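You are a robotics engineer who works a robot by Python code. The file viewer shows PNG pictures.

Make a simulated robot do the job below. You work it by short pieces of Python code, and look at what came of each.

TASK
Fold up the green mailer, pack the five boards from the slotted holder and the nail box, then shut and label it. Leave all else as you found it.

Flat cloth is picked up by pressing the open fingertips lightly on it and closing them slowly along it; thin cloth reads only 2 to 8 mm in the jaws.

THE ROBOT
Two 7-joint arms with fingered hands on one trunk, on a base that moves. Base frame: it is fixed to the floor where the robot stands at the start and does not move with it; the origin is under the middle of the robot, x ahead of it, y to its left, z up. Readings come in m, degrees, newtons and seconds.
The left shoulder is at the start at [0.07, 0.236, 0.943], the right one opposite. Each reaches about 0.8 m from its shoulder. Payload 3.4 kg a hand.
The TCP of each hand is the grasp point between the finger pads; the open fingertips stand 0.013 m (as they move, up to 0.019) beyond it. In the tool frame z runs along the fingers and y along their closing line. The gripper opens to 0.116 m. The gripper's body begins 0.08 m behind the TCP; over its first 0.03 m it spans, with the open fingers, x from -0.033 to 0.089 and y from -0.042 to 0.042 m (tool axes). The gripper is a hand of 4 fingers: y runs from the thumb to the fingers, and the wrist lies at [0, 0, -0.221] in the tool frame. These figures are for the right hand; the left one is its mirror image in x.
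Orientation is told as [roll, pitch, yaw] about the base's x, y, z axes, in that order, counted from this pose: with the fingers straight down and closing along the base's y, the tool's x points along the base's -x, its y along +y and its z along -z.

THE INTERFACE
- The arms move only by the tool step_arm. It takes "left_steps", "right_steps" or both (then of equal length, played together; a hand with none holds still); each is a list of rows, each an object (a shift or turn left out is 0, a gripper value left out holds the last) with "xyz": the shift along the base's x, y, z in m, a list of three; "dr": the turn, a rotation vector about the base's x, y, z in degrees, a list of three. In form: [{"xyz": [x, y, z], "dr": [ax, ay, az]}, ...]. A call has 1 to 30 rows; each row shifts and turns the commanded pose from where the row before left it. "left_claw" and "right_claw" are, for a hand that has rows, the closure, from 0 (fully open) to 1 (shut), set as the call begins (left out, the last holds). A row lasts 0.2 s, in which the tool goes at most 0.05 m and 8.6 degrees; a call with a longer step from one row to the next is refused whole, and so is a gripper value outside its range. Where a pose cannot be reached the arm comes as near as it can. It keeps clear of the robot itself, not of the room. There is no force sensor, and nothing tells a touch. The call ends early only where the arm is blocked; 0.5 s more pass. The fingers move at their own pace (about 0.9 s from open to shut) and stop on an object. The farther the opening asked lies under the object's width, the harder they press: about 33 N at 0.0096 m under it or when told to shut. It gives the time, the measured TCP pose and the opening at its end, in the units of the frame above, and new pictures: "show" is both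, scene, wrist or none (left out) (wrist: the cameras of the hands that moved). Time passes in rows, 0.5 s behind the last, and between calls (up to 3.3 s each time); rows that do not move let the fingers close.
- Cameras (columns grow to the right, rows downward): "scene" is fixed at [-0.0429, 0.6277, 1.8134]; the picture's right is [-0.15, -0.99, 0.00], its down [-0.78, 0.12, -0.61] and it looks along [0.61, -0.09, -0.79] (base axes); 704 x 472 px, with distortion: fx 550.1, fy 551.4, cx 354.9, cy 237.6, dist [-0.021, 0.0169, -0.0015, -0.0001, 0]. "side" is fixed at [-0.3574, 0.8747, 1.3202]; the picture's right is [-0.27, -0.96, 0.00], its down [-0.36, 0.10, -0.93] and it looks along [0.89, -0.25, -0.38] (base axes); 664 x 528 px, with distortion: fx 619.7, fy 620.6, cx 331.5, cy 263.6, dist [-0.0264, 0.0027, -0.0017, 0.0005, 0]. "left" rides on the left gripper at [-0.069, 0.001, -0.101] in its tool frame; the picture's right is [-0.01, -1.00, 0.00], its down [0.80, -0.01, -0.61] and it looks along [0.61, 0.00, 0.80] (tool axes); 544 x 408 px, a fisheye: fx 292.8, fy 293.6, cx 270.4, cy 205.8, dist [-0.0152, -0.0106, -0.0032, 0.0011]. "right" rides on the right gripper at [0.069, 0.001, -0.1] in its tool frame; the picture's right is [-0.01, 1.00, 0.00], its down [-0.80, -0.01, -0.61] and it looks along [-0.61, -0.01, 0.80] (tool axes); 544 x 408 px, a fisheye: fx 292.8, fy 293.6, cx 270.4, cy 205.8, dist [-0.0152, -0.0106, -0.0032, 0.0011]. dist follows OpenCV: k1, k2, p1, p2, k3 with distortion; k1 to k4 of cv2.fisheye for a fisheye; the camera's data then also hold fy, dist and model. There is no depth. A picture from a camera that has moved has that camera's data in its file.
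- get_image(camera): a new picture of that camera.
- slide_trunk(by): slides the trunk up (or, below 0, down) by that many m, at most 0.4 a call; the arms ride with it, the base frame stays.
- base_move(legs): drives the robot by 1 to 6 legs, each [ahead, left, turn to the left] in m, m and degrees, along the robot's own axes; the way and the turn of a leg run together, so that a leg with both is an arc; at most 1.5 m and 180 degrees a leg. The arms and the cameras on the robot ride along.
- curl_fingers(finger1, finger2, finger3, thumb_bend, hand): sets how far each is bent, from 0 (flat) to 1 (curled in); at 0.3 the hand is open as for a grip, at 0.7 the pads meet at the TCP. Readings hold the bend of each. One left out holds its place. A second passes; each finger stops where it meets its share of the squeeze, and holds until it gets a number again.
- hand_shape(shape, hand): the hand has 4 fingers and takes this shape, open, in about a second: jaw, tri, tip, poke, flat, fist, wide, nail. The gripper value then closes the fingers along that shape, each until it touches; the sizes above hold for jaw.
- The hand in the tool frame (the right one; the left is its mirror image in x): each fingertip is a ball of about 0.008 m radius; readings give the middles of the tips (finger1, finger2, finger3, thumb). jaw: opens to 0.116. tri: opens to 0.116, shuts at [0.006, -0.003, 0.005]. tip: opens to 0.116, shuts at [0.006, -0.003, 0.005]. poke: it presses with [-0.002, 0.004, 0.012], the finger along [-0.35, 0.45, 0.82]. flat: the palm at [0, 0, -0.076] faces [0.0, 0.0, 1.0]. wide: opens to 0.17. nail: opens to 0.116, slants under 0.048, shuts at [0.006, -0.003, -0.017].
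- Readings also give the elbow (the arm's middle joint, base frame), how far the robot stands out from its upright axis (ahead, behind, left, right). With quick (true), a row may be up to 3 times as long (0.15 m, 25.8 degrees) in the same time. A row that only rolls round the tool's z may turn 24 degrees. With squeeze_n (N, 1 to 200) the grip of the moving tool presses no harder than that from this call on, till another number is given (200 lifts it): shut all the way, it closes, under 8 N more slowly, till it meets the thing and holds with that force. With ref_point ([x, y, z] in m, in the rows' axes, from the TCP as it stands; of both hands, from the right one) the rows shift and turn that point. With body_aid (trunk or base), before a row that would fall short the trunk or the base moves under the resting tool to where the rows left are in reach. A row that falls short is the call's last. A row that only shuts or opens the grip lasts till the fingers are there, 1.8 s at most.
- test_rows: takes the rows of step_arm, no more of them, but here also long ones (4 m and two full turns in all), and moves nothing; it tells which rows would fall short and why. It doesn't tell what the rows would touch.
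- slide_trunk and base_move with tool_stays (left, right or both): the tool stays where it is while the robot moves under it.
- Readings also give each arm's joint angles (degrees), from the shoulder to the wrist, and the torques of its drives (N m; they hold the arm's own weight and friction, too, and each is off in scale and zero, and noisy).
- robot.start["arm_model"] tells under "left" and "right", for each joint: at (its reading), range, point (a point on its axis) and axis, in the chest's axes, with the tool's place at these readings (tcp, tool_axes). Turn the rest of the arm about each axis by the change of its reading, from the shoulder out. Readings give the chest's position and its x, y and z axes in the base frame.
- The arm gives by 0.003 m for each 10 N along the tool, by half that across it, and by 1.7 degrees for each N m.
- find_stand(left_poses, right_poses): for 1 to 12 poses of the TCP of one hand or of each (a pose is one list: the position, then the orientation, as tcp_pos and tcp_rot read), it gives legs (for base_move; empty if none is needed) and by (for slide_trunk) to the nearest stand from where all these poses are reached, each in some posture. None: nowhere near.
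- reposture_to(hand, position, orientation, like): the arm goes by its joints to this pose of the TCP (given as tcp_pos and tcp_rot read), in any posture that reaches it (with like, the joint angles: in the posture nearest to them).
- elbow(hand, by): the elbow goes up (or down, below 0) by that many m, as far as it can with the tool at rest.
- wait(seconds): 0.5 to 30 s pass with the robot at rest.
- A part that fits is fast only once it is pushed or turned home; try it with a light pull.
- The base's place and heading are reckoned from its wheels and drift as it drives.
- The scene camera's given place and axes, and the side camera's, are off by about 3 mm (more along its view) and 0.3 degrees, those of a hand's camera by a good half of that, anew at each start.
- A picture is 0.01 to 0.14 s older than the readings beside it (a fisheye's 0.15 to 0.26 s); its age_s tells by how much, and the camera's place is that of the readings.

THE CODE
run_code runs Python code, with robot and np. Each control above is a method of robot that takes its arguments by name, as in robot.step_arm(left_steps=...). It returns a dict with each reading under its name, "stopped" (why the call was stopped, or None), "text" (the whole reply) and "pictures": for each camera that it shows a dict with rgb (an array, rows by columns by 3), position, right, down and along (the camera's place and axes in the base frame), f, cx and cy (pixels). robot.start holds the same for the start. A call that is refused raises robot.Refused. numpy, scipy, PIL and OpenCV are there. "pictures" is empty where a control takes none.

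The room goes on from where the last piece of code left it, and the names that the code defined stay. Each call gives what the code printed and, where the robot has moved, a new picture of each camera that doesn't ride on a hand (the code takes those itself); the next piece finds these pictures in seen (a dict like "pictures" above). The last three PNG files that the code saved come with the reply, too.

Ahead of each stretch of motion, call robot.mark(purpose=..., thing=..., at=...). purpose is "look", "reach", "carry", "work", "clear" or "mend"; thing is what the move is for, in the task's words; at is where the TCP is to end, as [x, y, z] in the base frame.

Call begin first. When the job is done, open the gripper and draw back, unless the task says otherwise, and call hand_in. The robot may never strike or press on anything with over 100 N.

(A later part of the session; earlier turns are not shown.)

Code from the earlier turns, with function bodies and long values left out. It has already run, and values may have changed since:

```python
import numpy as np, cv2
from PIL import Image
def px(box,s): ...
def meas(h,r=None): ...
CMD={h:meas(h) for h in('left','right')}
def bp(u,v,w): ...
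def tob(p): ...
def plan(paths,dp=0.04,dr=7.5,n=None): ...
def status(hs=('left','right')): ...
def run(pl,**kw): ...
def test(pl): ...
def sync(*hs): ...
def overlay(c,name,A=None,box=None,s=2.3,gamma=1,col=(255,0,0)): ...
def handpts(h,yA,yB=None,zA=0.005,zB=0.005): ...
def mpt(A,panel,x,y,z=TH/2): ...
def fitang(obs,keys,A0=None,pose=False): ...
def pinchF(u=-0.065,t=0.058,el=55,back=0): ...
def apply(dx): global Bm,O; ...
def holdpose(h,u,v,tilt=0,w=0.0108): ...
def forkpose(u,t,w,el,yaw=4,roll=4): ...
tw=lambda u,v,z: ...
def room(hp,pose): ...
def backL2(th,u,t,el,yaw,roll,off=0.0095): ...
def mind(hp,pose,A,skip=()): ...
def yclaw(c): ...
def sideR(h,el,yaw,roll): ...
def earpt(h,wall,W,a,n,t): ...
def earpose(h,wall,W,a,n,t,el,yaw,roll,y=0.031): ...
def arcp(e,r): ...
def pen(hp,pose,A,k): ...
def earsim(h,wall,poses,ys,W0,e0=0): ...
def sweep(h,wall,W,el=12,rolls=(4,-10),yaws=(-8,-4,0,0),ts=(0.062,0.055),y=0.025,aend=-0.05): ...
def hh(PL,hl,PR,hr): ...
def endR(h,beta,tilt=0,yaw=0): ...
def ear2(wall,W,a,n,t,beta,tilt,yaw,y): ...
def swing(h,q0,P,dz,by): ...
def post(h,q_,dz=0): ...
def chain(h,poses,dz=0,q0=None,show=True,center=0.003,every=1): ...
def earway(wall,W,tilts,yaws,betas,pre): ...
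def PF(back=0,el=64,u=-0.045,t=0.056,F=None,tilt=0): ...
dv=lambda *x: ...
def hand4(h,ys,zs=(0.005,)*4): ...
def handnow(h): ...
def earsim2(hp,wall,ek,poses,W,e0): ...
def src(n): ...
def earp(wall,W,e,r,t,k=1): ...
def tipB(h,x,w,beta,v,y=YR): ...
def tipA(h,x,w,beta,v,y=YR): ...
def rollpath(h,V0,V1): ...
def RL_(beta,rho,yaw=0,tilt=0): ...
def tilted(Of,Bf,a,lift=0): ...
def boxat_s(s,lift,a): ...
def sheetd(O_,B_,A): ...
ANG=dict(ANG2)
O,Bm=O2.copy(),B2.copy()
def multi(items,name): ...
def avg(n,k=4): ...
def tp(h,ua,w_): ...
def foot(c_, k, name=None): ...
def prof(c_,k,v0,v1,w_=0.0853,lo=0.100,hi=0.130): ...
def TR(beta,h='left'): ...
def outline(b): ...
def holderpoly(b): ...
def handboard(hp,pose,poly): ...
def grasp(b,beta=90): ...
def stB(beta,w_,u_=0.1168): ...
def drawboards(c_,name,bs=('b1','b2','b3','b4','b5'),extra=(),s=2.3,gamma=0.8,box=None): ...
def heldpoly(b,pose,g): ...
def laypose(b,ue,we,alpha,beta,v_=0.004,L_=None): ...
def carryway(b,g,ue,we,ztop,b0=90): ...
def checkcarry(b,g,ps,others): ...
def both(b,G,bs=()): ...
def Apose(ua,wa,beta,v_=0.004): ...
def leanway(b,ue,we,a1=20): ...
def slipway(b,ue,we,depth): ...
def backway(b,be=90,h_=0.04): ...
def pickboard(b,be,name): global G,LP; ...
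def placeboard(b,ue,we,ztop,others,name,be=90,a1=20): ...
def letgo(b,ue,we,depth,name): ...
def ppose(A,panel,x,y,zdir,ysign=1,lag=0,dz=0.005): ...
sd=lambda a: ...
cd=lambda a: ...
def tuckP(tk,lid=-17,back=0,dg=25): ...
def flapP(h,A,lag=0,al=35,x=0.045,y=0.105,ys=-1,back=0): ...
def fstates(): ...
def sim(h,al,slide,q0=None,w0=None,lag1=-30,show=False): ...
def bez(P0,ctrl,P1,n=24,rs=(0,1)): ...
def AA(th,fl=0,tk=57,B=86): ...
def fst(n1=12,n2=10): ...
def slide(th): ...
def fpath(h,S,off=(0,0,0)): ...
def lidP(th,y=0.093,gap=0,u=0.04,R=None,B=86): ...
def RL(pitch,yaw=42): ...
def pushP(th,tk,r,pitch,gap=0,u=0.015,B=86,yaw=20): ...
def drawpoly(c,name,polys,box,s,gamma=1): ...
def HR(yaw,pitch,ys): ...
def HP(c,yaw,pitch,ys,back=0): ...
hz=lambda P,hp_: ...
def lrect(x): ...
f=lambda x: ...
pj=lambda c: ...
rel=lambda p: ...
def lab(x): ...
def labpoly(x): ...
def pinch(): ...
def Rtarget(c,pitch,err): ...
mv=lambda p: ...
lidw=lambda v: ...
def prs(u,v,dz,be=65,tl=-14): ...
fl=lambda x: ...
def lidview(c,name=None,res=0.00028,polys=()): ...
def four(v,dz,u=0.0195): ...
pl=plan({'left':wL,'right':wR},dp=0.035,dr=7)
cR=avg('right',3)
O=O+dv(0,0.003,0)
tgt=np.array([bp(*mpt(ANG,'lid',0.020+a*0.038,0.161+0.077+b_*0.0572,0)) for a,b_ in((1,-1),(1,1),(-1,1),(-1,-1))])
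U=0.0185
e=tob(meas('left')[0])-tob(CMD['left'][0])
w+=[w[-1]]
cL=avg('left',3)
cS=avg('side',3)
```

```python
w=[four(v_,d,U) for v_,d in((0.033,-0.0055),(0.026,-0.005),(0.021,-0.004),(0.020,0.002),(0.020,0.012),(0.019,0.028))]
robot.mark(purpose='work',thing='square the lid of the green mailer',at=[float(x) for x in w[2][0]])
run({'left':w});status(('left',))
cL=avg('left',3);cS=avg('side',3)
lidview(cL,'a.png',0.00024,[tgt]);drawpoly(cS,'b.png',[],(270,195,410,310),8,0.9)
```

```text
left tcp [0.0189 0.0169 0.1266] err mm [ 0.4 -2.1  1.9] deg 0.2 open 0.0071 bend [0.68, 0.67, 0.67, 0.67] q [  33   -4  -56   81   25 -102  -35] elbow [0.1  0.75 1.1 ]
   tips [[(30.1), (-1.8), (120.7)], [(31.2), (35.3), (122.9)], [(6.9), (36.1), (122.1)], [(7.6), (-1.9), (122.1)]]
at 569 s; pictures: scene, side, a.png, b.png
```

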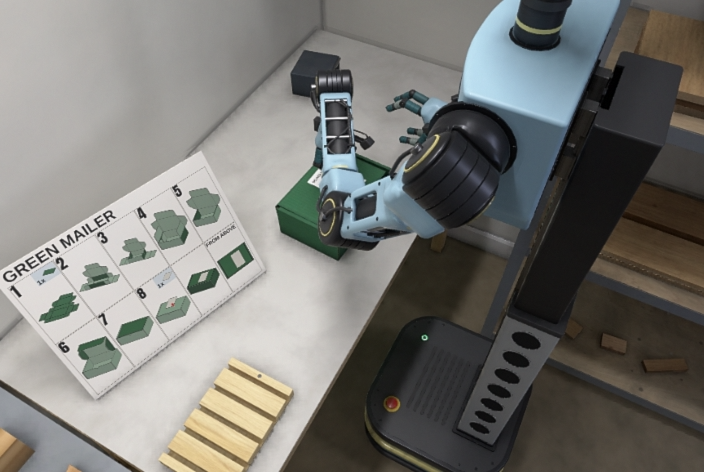

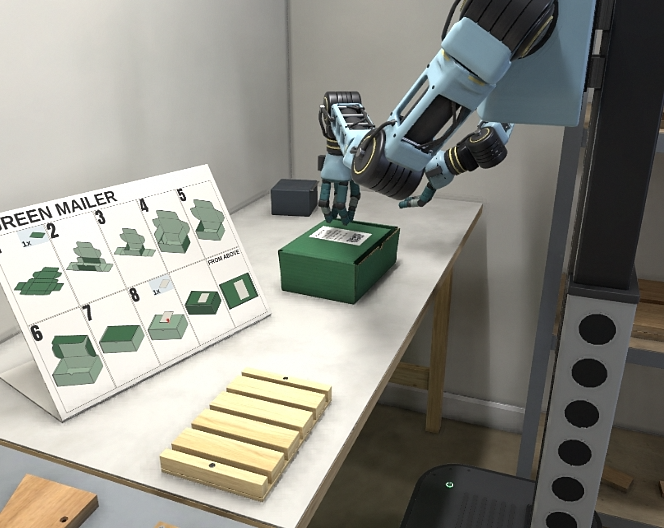

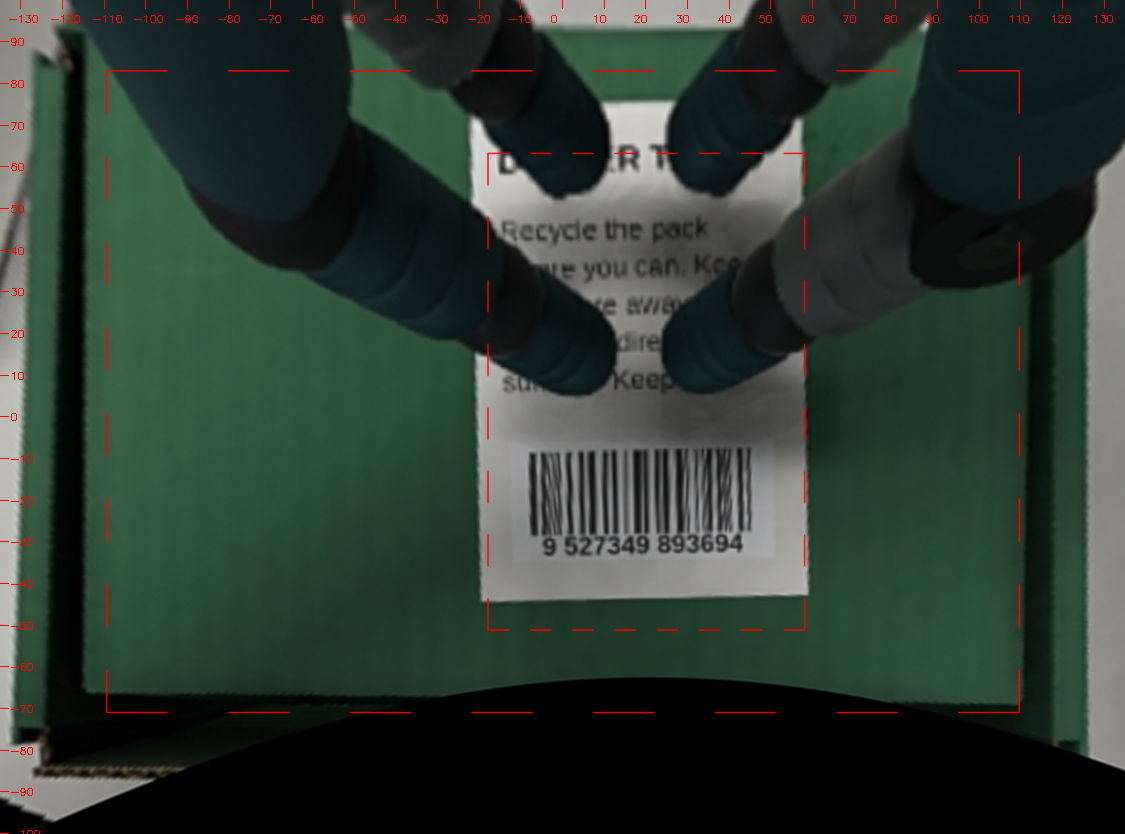

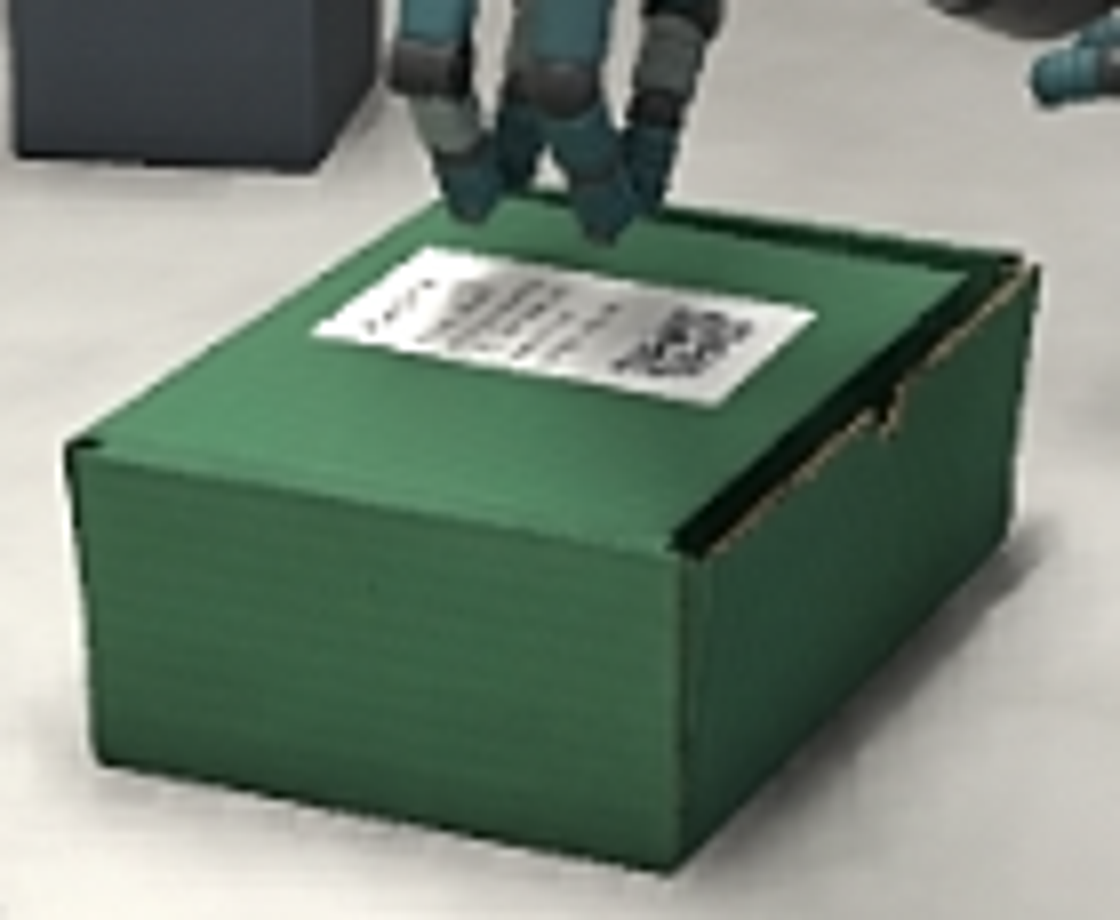

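```python
cS=avg('side',6);cR=avg('right',4);cC=avg('scene',4)
pS=px((270,195,410,310),8)
obs=[(cS,pS(98,763),'base',(-.1214,.0795,0)),(cS,pS(672,876),'base',(-.1214,-.08,0)),(cS,pS(1008,540),'base',(.1165,-.08,0)),(cS,pS(64,444),'B',(-.1165,.161,0)),
     (cS,pS(1042,267),'F',(.1165,-.161,0)),(cS,pS(706,560),'F',(-.1165,-.161,0)),(cS,pS(968,272),'lid',(.1095,.315,0))]
A3,dx=fitang(obs,['B','F','lid'],ANG,pose=True);print(180-A3['B']-A3['lid'])
Os,Bs=O.copy(),Bm.copy();apply(dx)
overlay(cS,'a.png',A3,box=(270,195,410,310),s=8,gamma=0.9);overlay(cR,'b.png',A3,box=(230,140,450,380),s=4.5,gamma=0.7);overlay(cL,'c.png',A3,s=2.2,gamma=0.8)
```

```text
{'B': np.float64(84.3), 'F': np.float64(85.8), 'lid': np.float64(97.1)} [ 1.6  0.5 -1.1] res [-0.4 -0.1  0.   0.4  0.1  0.6 -0.  -0.1 -0.1 -0.2  0.3 -0.7  0.   0. ]
-1.4307097982151333
box at [0.3316 0.913  0.8005] -4.0
at 569 s; pictures: a.png, b.png, c.png
```

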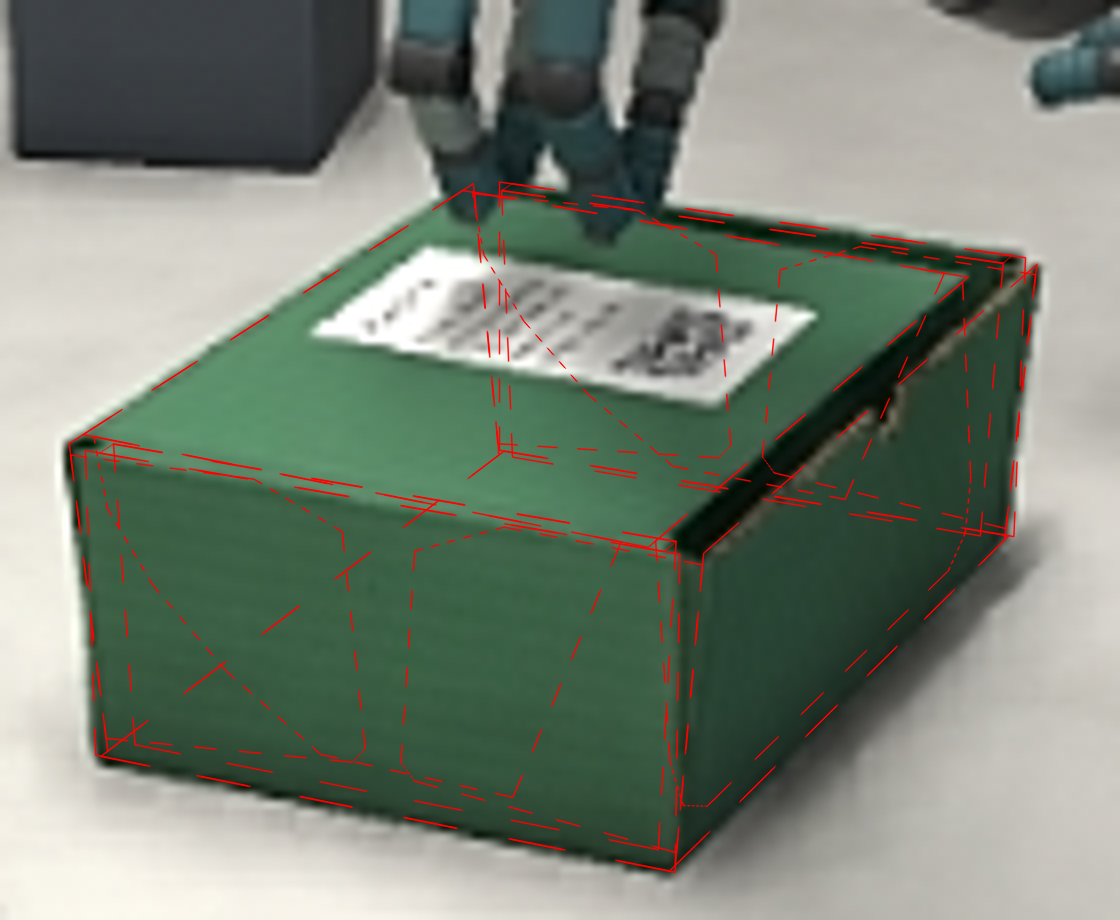

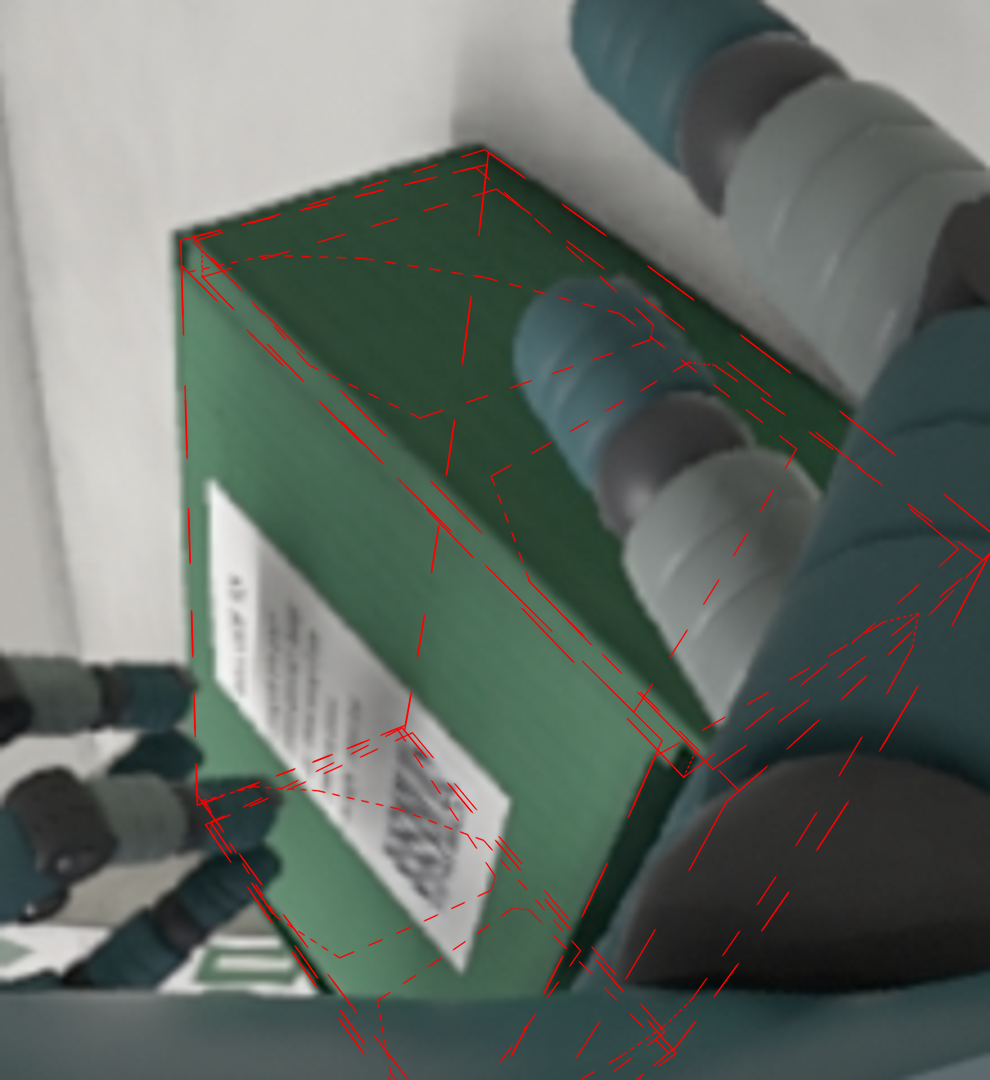

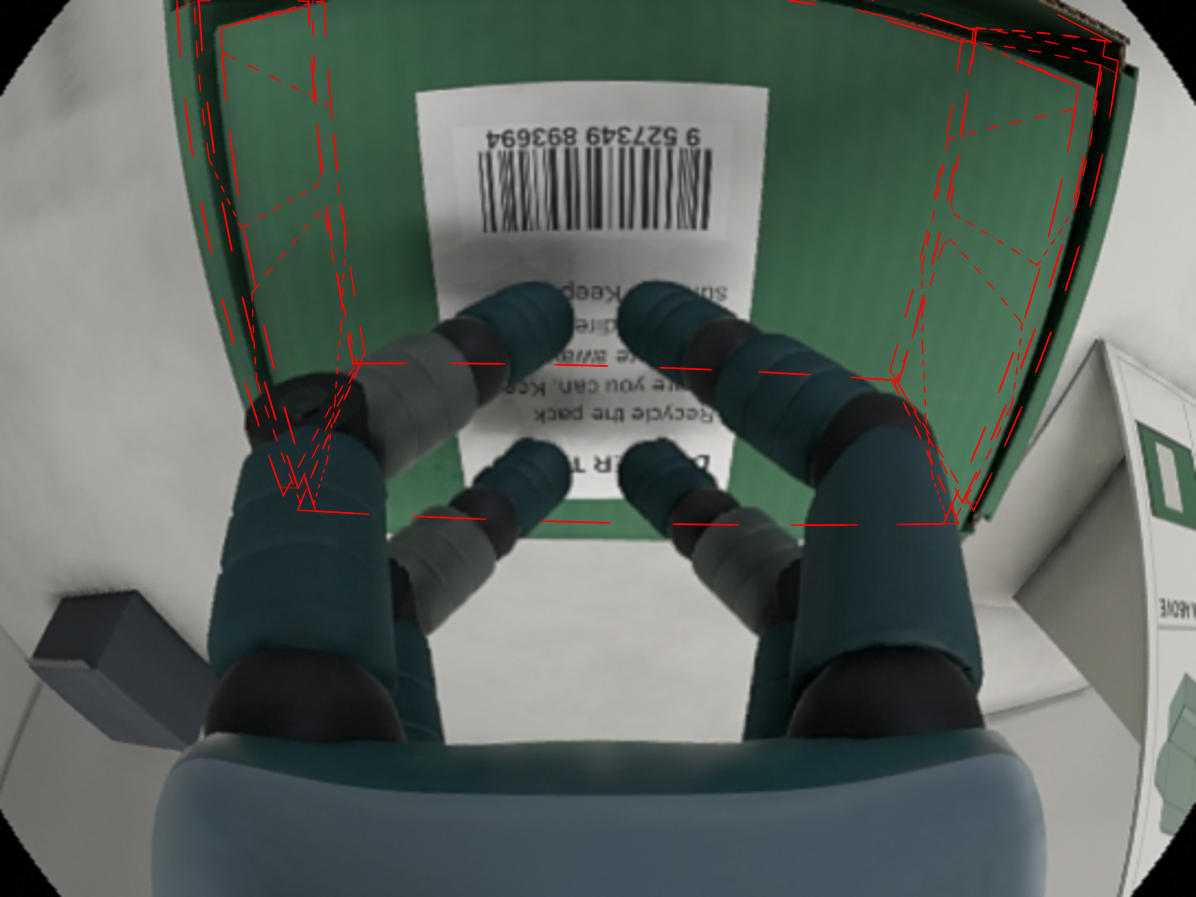

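```python
ANG.update(A3)
w=[four(0.008,0.012,U),four(0.003,0.001,U),four(0.0,-0.007,U)]+[four(v_,-0.007,U) for v_ in(-0.007,-0.014,-0.021,-0.028)]
robot.mark(purpose='mend',thing='draw the lid forward to square the green mailer',at=[float(x) for x in w[-1][0]])
run({'left':w});status(('left',))
cS=avg('side',3);overlay(cS,'a.png',A3,box=(270,195,410,310),s=8,gamma=0.9);cL=avg('left',2);lidview(cL,'b.png',0.00028)
```

```text
left tcp [ 0.0199 -0.0276  0.0959] err mm [1.4 0.4 7.3] deg 0.4 open 0.007 bend [0.69, 0.69, 0.69, 0.68] q [  27   -1  -60   87   21 -100  -31] elbow [0.09 0.73 1.09]
   tips [[(30.5), (-47.2), (91.4)], [(30.6), (-8.6), (92.4)], [(9.7), (-8.5), (92.7)], [(11.1), (-45.3), (91.6)]]
at 571 s; pictures: scene, side, a.png, b.png
```

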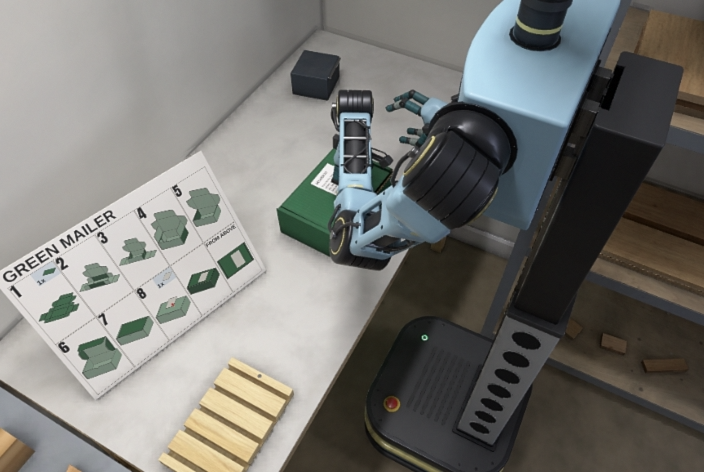

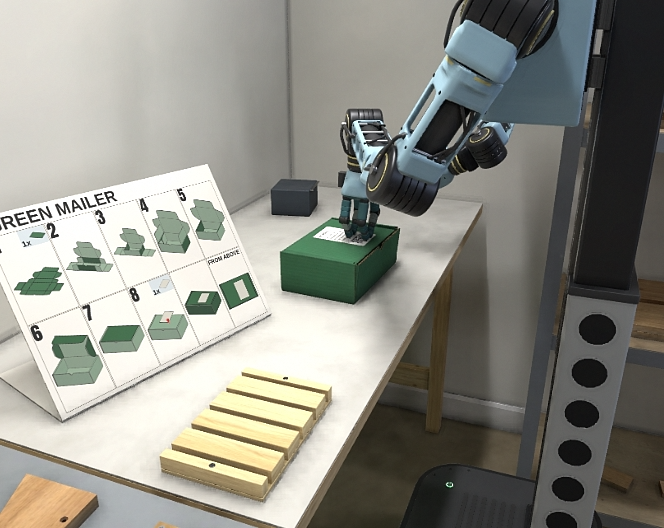

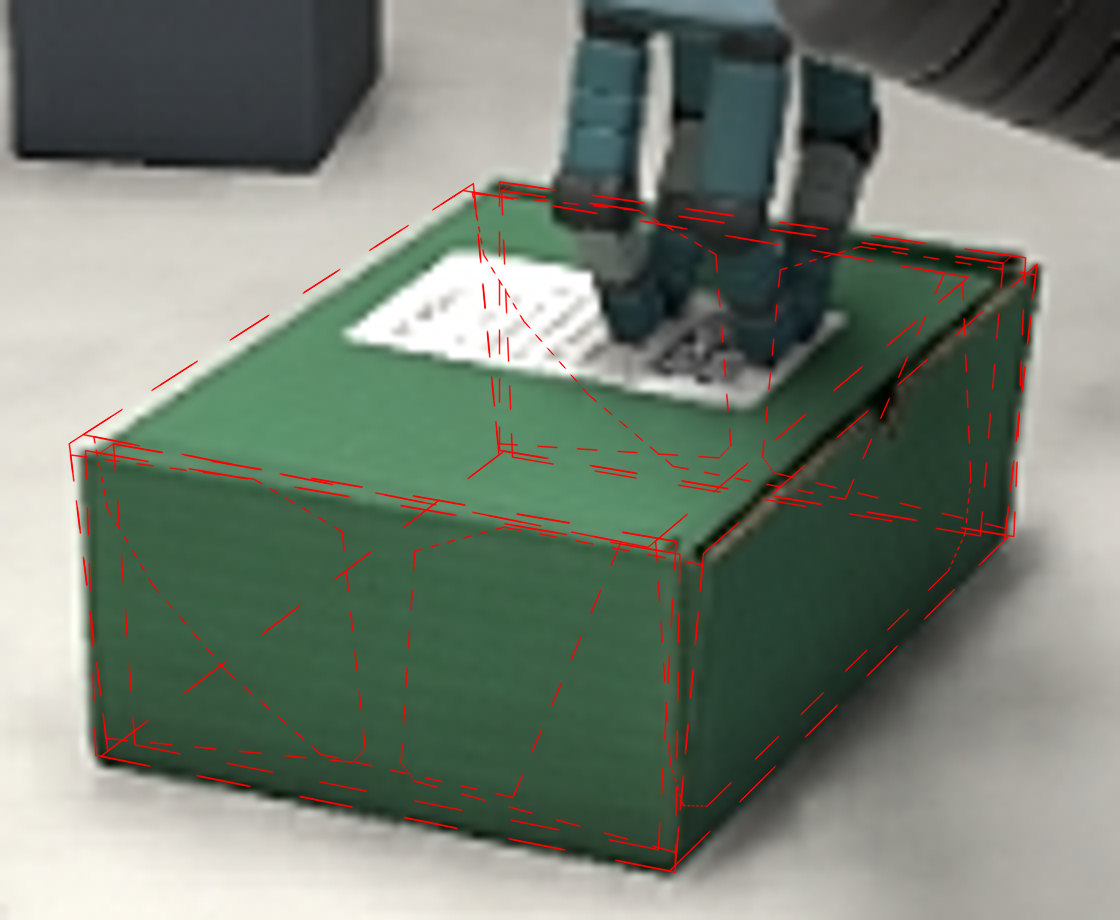

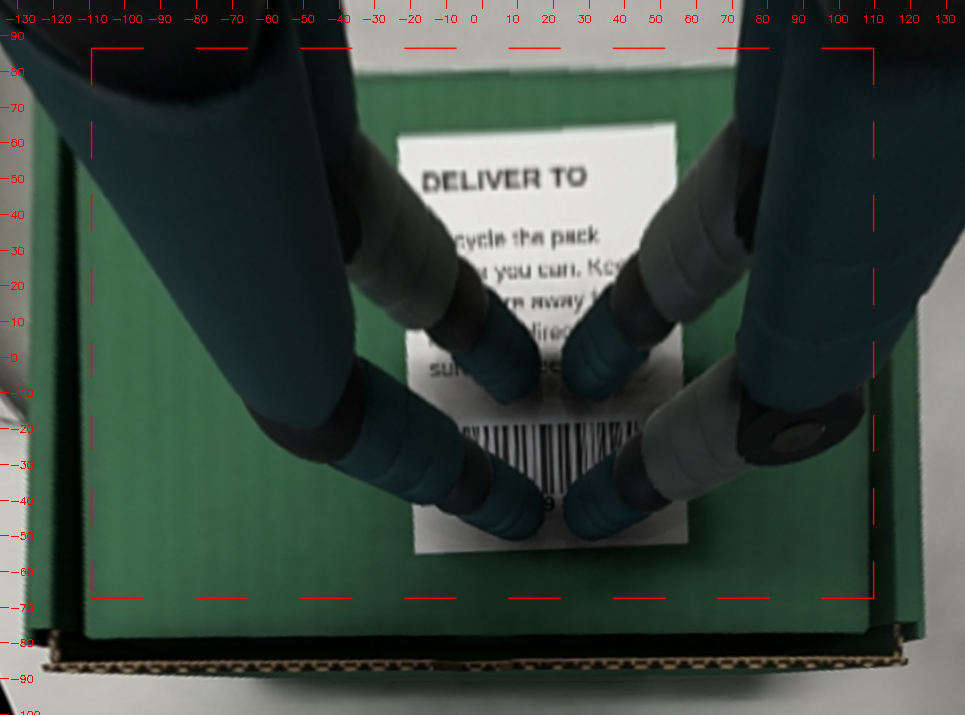

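```python
sync('left');Q=CMD['left']
LF=(bp(-0.215,-0.07,0.19),endR('left',62,12))
up=[(Q[0]+dv(0,0,h_),Q[1]) for h_ in(0.006,0.02,0.045)]
wL=bez(up[-1],[up[-1][0]+dv(-0.02,0,0.06)],LF)
sv=CMD['left'];CMD['left']=up[-1];plo=plan({'left':wL},dp=0.04,dr=7);CMD['left']=sv
h0=handpts('left',0.066)
print([round(mind(h0,P_,ANG)[0]*1000) for P_ in plo['left']],[room(h0,P_).split()[-1] for P_ in plo['left']]);chain('left',up+plo['left'],every=3);test({'left':up+plo['left']})
print(mind(handpts('right',0.066),CMD['right'],ANG),hz(CMD['right'],handpts('right',0.066)))
robot.mark(purpose='clear',thing='green mailer, shut and labelled',at=[float(x) for x in LF[0]])
run({'left':up});
cS=avg('side',3);overlay(cS,'a.png',A3,box=(270,195,410,310),s=8,gamma=0.9);cL=avg('left',3);drawpoly(cL,'b.png',[],(0,0,544,408),2.2,0.8)
```

```text
[61, 67, 68, 80, 100, 118, 124] ['184', '166', '149', '138', '134', '139', '149']
   [ 0.02  -0.028  0.141] [  29   -2  -59   93   24 -107  -29] 0.0 elbow [0.09 0.74 1.09] wrist [0.35 0.88 1.16] 
   [-0.068 -0.042  0.186] [ 18  23 -45 124  37 -99 -36] 0.0 elbow [-0.03  0.69  1.08] wrist [0.2  0.85 1.2 ] 
   [-0.178 -0.063  0.191] [ -4  49 -19 135  58 -79 -52] 0.0 elbow [-0.14  0.6   1.13] wrist [0.05 0.83 1.19] 
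   [-0.215 -0.07   0.19 ] [-15  56  -8 134  67 -71 -60] 0.0 elbow [-0.17  0.58  1.17] wrist [0.01 0.82 1.18] 
every row is in reach
left fingertips at the last pose, as now bent (base frame): [[0.608, 0.588, 0.981], [0.633, 0.615, 0.99], [0.621, 0.628, 0.98], [0.597, 0.601, 0.972]]
(np.float64(0.06565605318793945), 'oR/f2tip') 0.08372545887131089
at 572 s; pictures: scene, side, a.png, b.png
```

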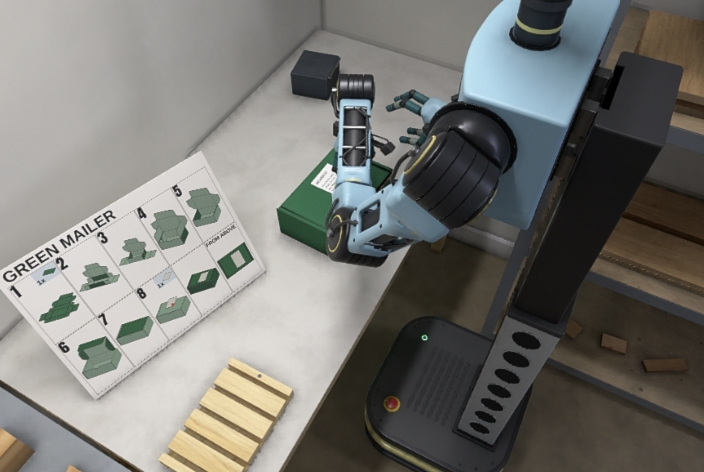

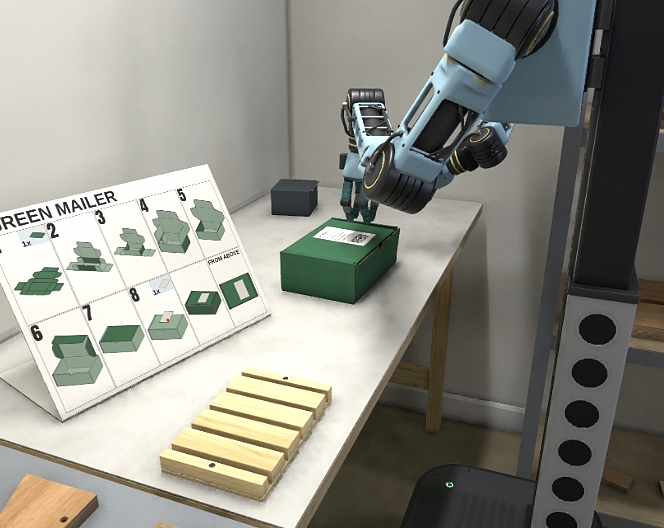

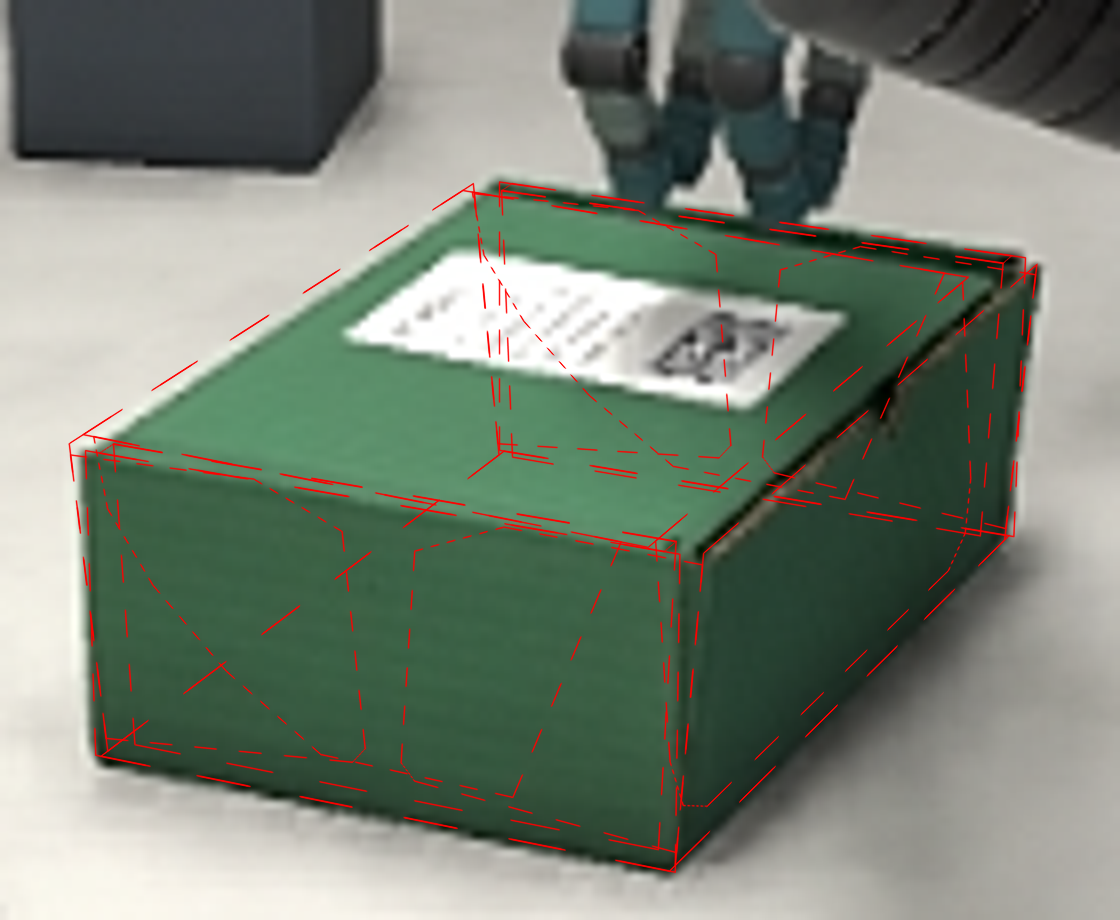

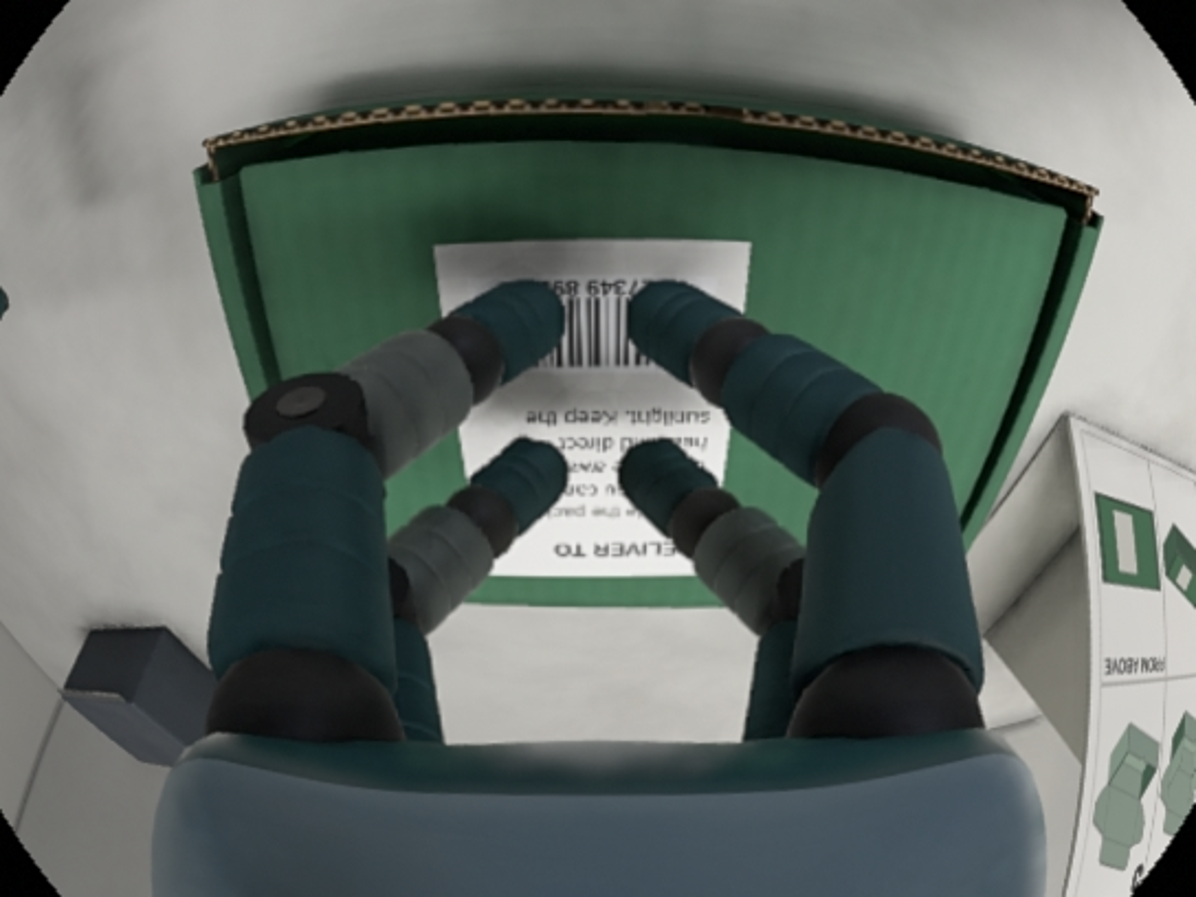

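```python
P=CMD['right'];RF2=(P[0]+dv(0.06,0.0,0.02),P[1])
pl=plan({'left':wL,'right':[RF2]},dp=0.04,dr=7);chain('right',pl['right'],every=7)
run(pl,left_claw=0.0,right_claw=0.0,squeeze_n=200);status()
cS=avg('side',4);cC=avg('scene',4);cL=avg('left',3)
drawpoly(cC,'a.png',[],(262,130,412,275),7,0.85)
st=robot.start['pictures']
Image.fromarray(np.vstack([np.hstack([np.asarray(st['scene']['rgb']),cC['rgb'].astype(np.uint8)]),np.pad(np.hstack([np.asarray(st['side']['rgb']),cS['rgb'].astype(np.uint8)]),((0,0),(0,80),(0,0)))])).save('b.png')
drawpoly(cL,'c.png',[],(0,0,544,408),2.0,0.8)
```

```text
[ 0.274 -0.044  0.172] [ 19  88 -95 139 -52 -69 -57] 0.0 elbow [0.8  0.6  1.28] wrist [0.58 0.66 1.08] shelf 31
left tcp [-0.2162 -0.0745  0.1843] err mm [-1.2 -4.5 -5.7] deg 0.6 open 0.1159 bend [0.3, 0.3, 0.3, 0.28] q [-18  50  -4 134  64 -77 -63] elbow [-0.15  0.56  1.14]
   tips [[(-156.2), (-98.5), (206.1)], [(-155.1), (-61.6), (213.9)], [(-272.1), (-48.1), (153.8)], [(-272.4), (-86.4), (146.7)]]
right tcp [ 0.2722 -0.0448  0.1695] err mm [-1.9 -0.9 -2.8] deg 0.7 open 0.1148 bend [0.3, 0.3, 0.29, 0.31] q [ 19  88 -95 139 -51 -69 -58] elbow [0.8  0.6  1.28]
   tips [[(290.2), (-72.2), (108.8)], [(252.9), (-71.8), (110.3)], [(254.5), (-8.0), (225.8)], [(290.7), (-10.4), (225.7)]]
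at 574 s; pictures: scene, side, a.png, b.png, c.png
```

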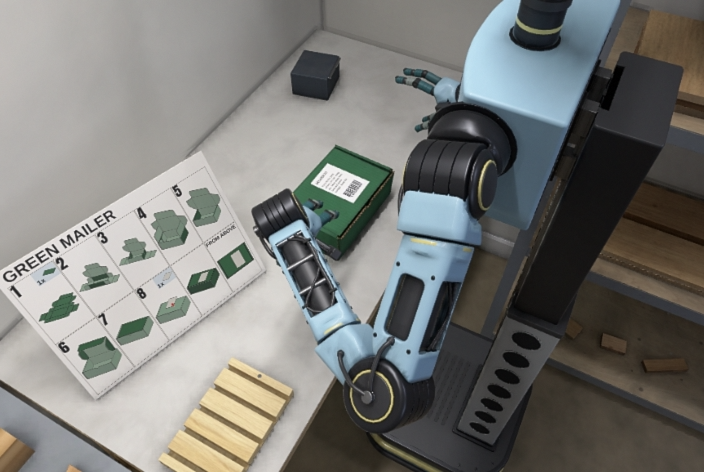

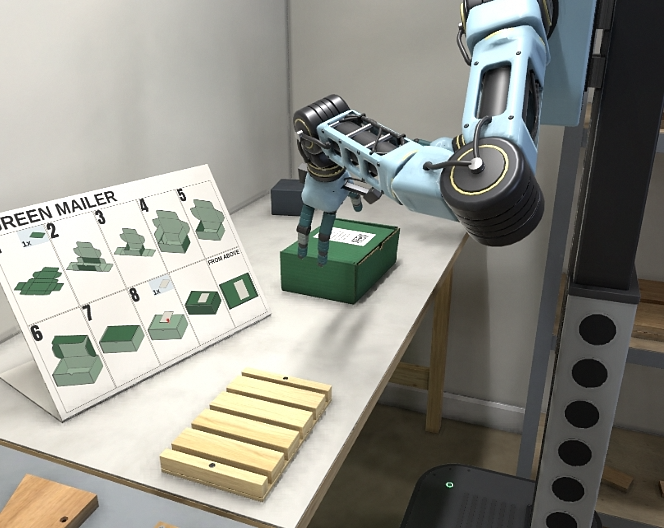

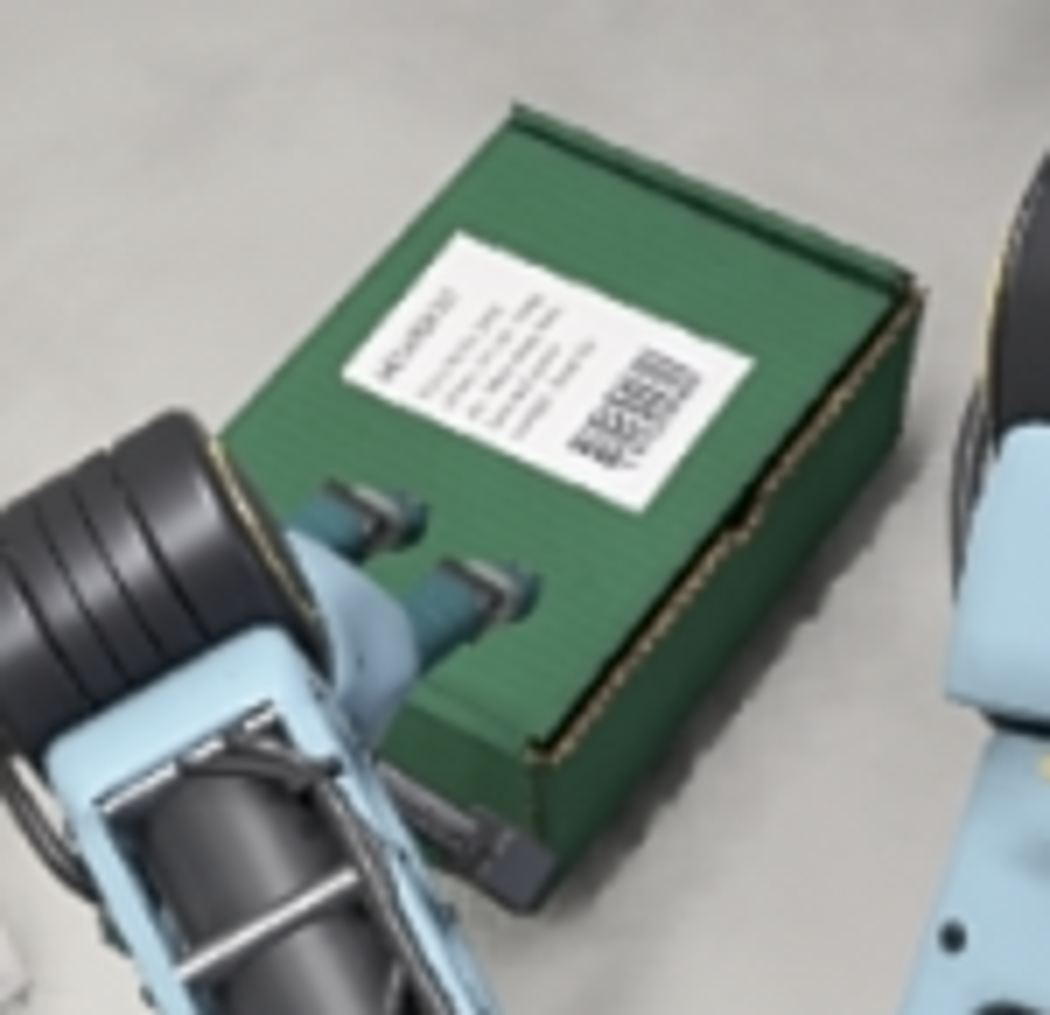

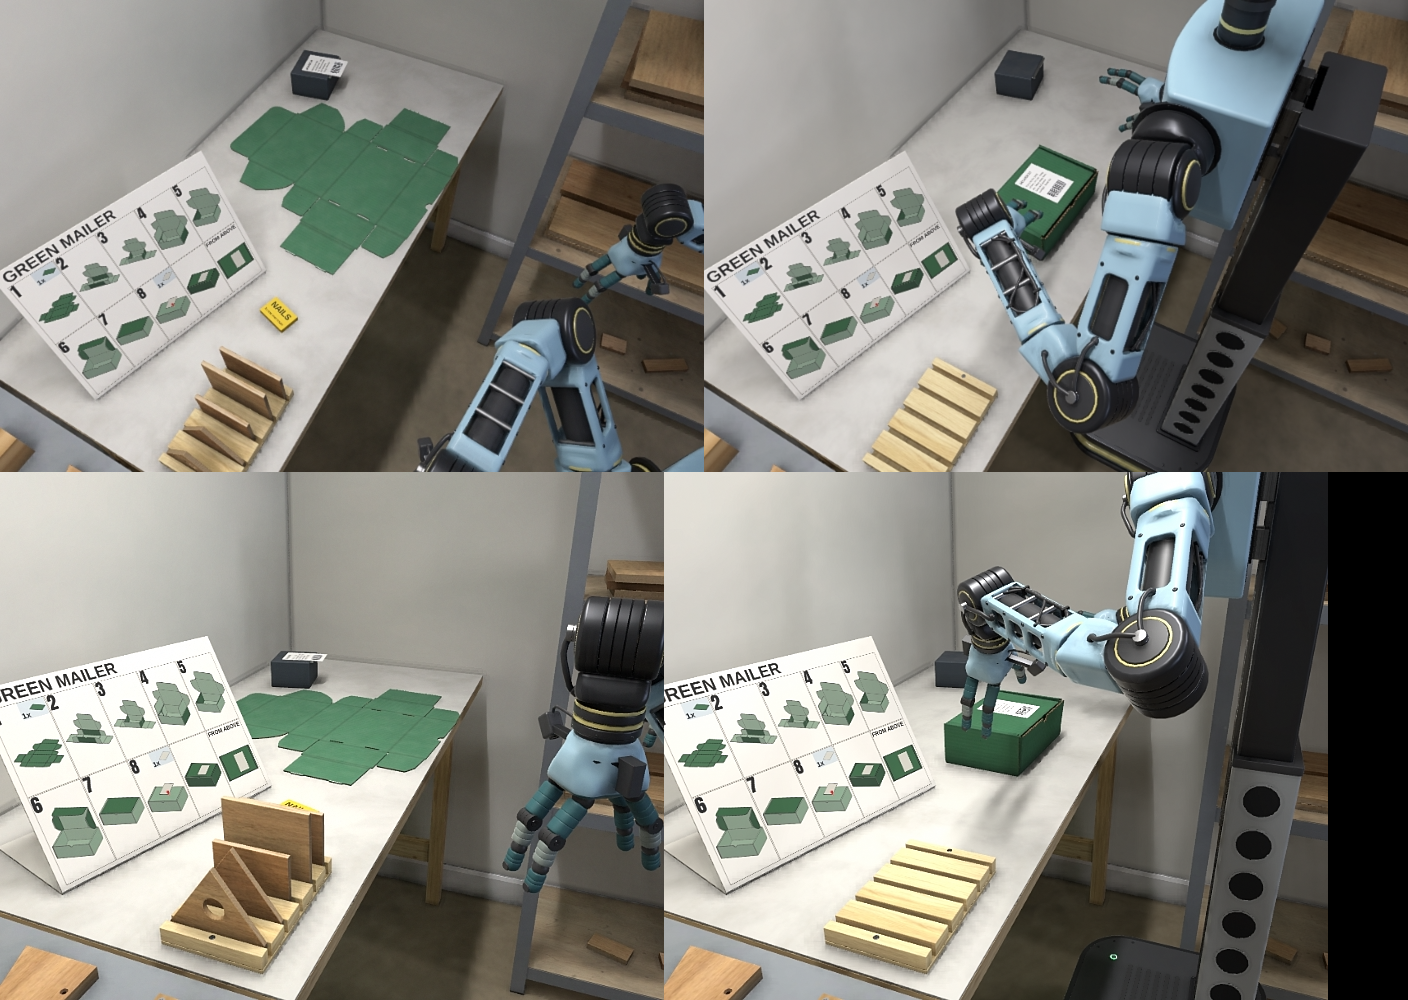

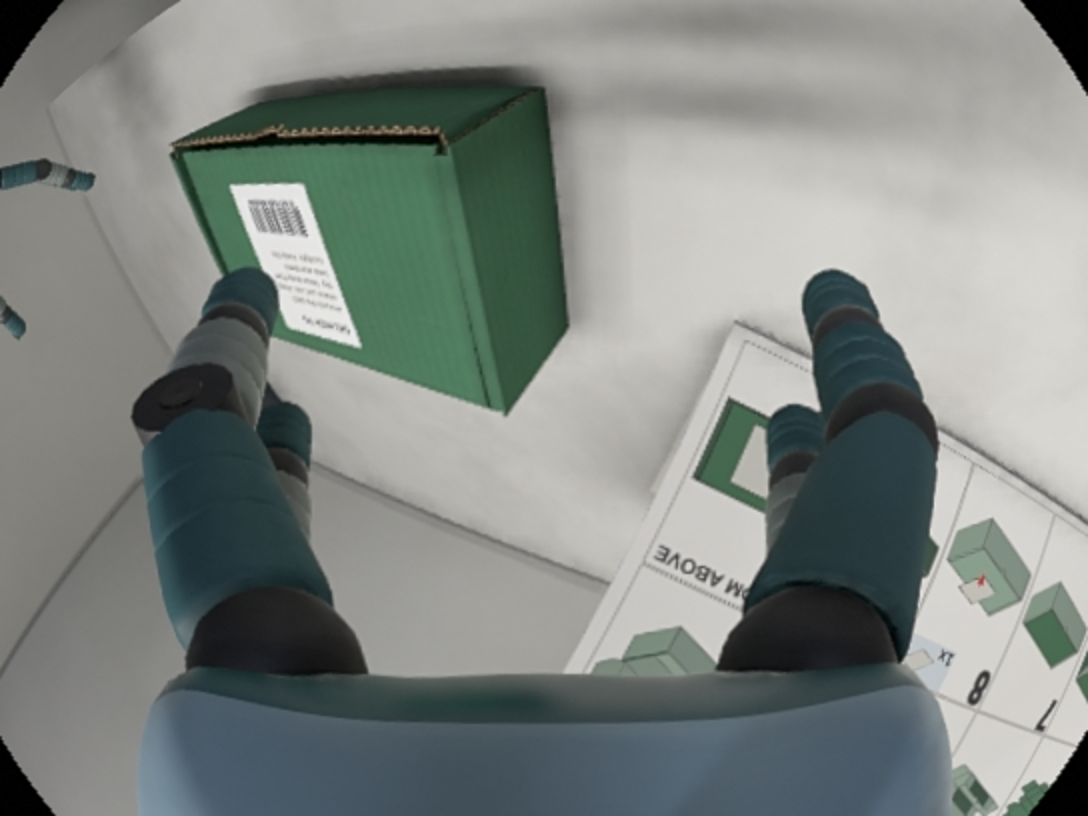

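Request:
hand_in()

```text
Handed in.
```

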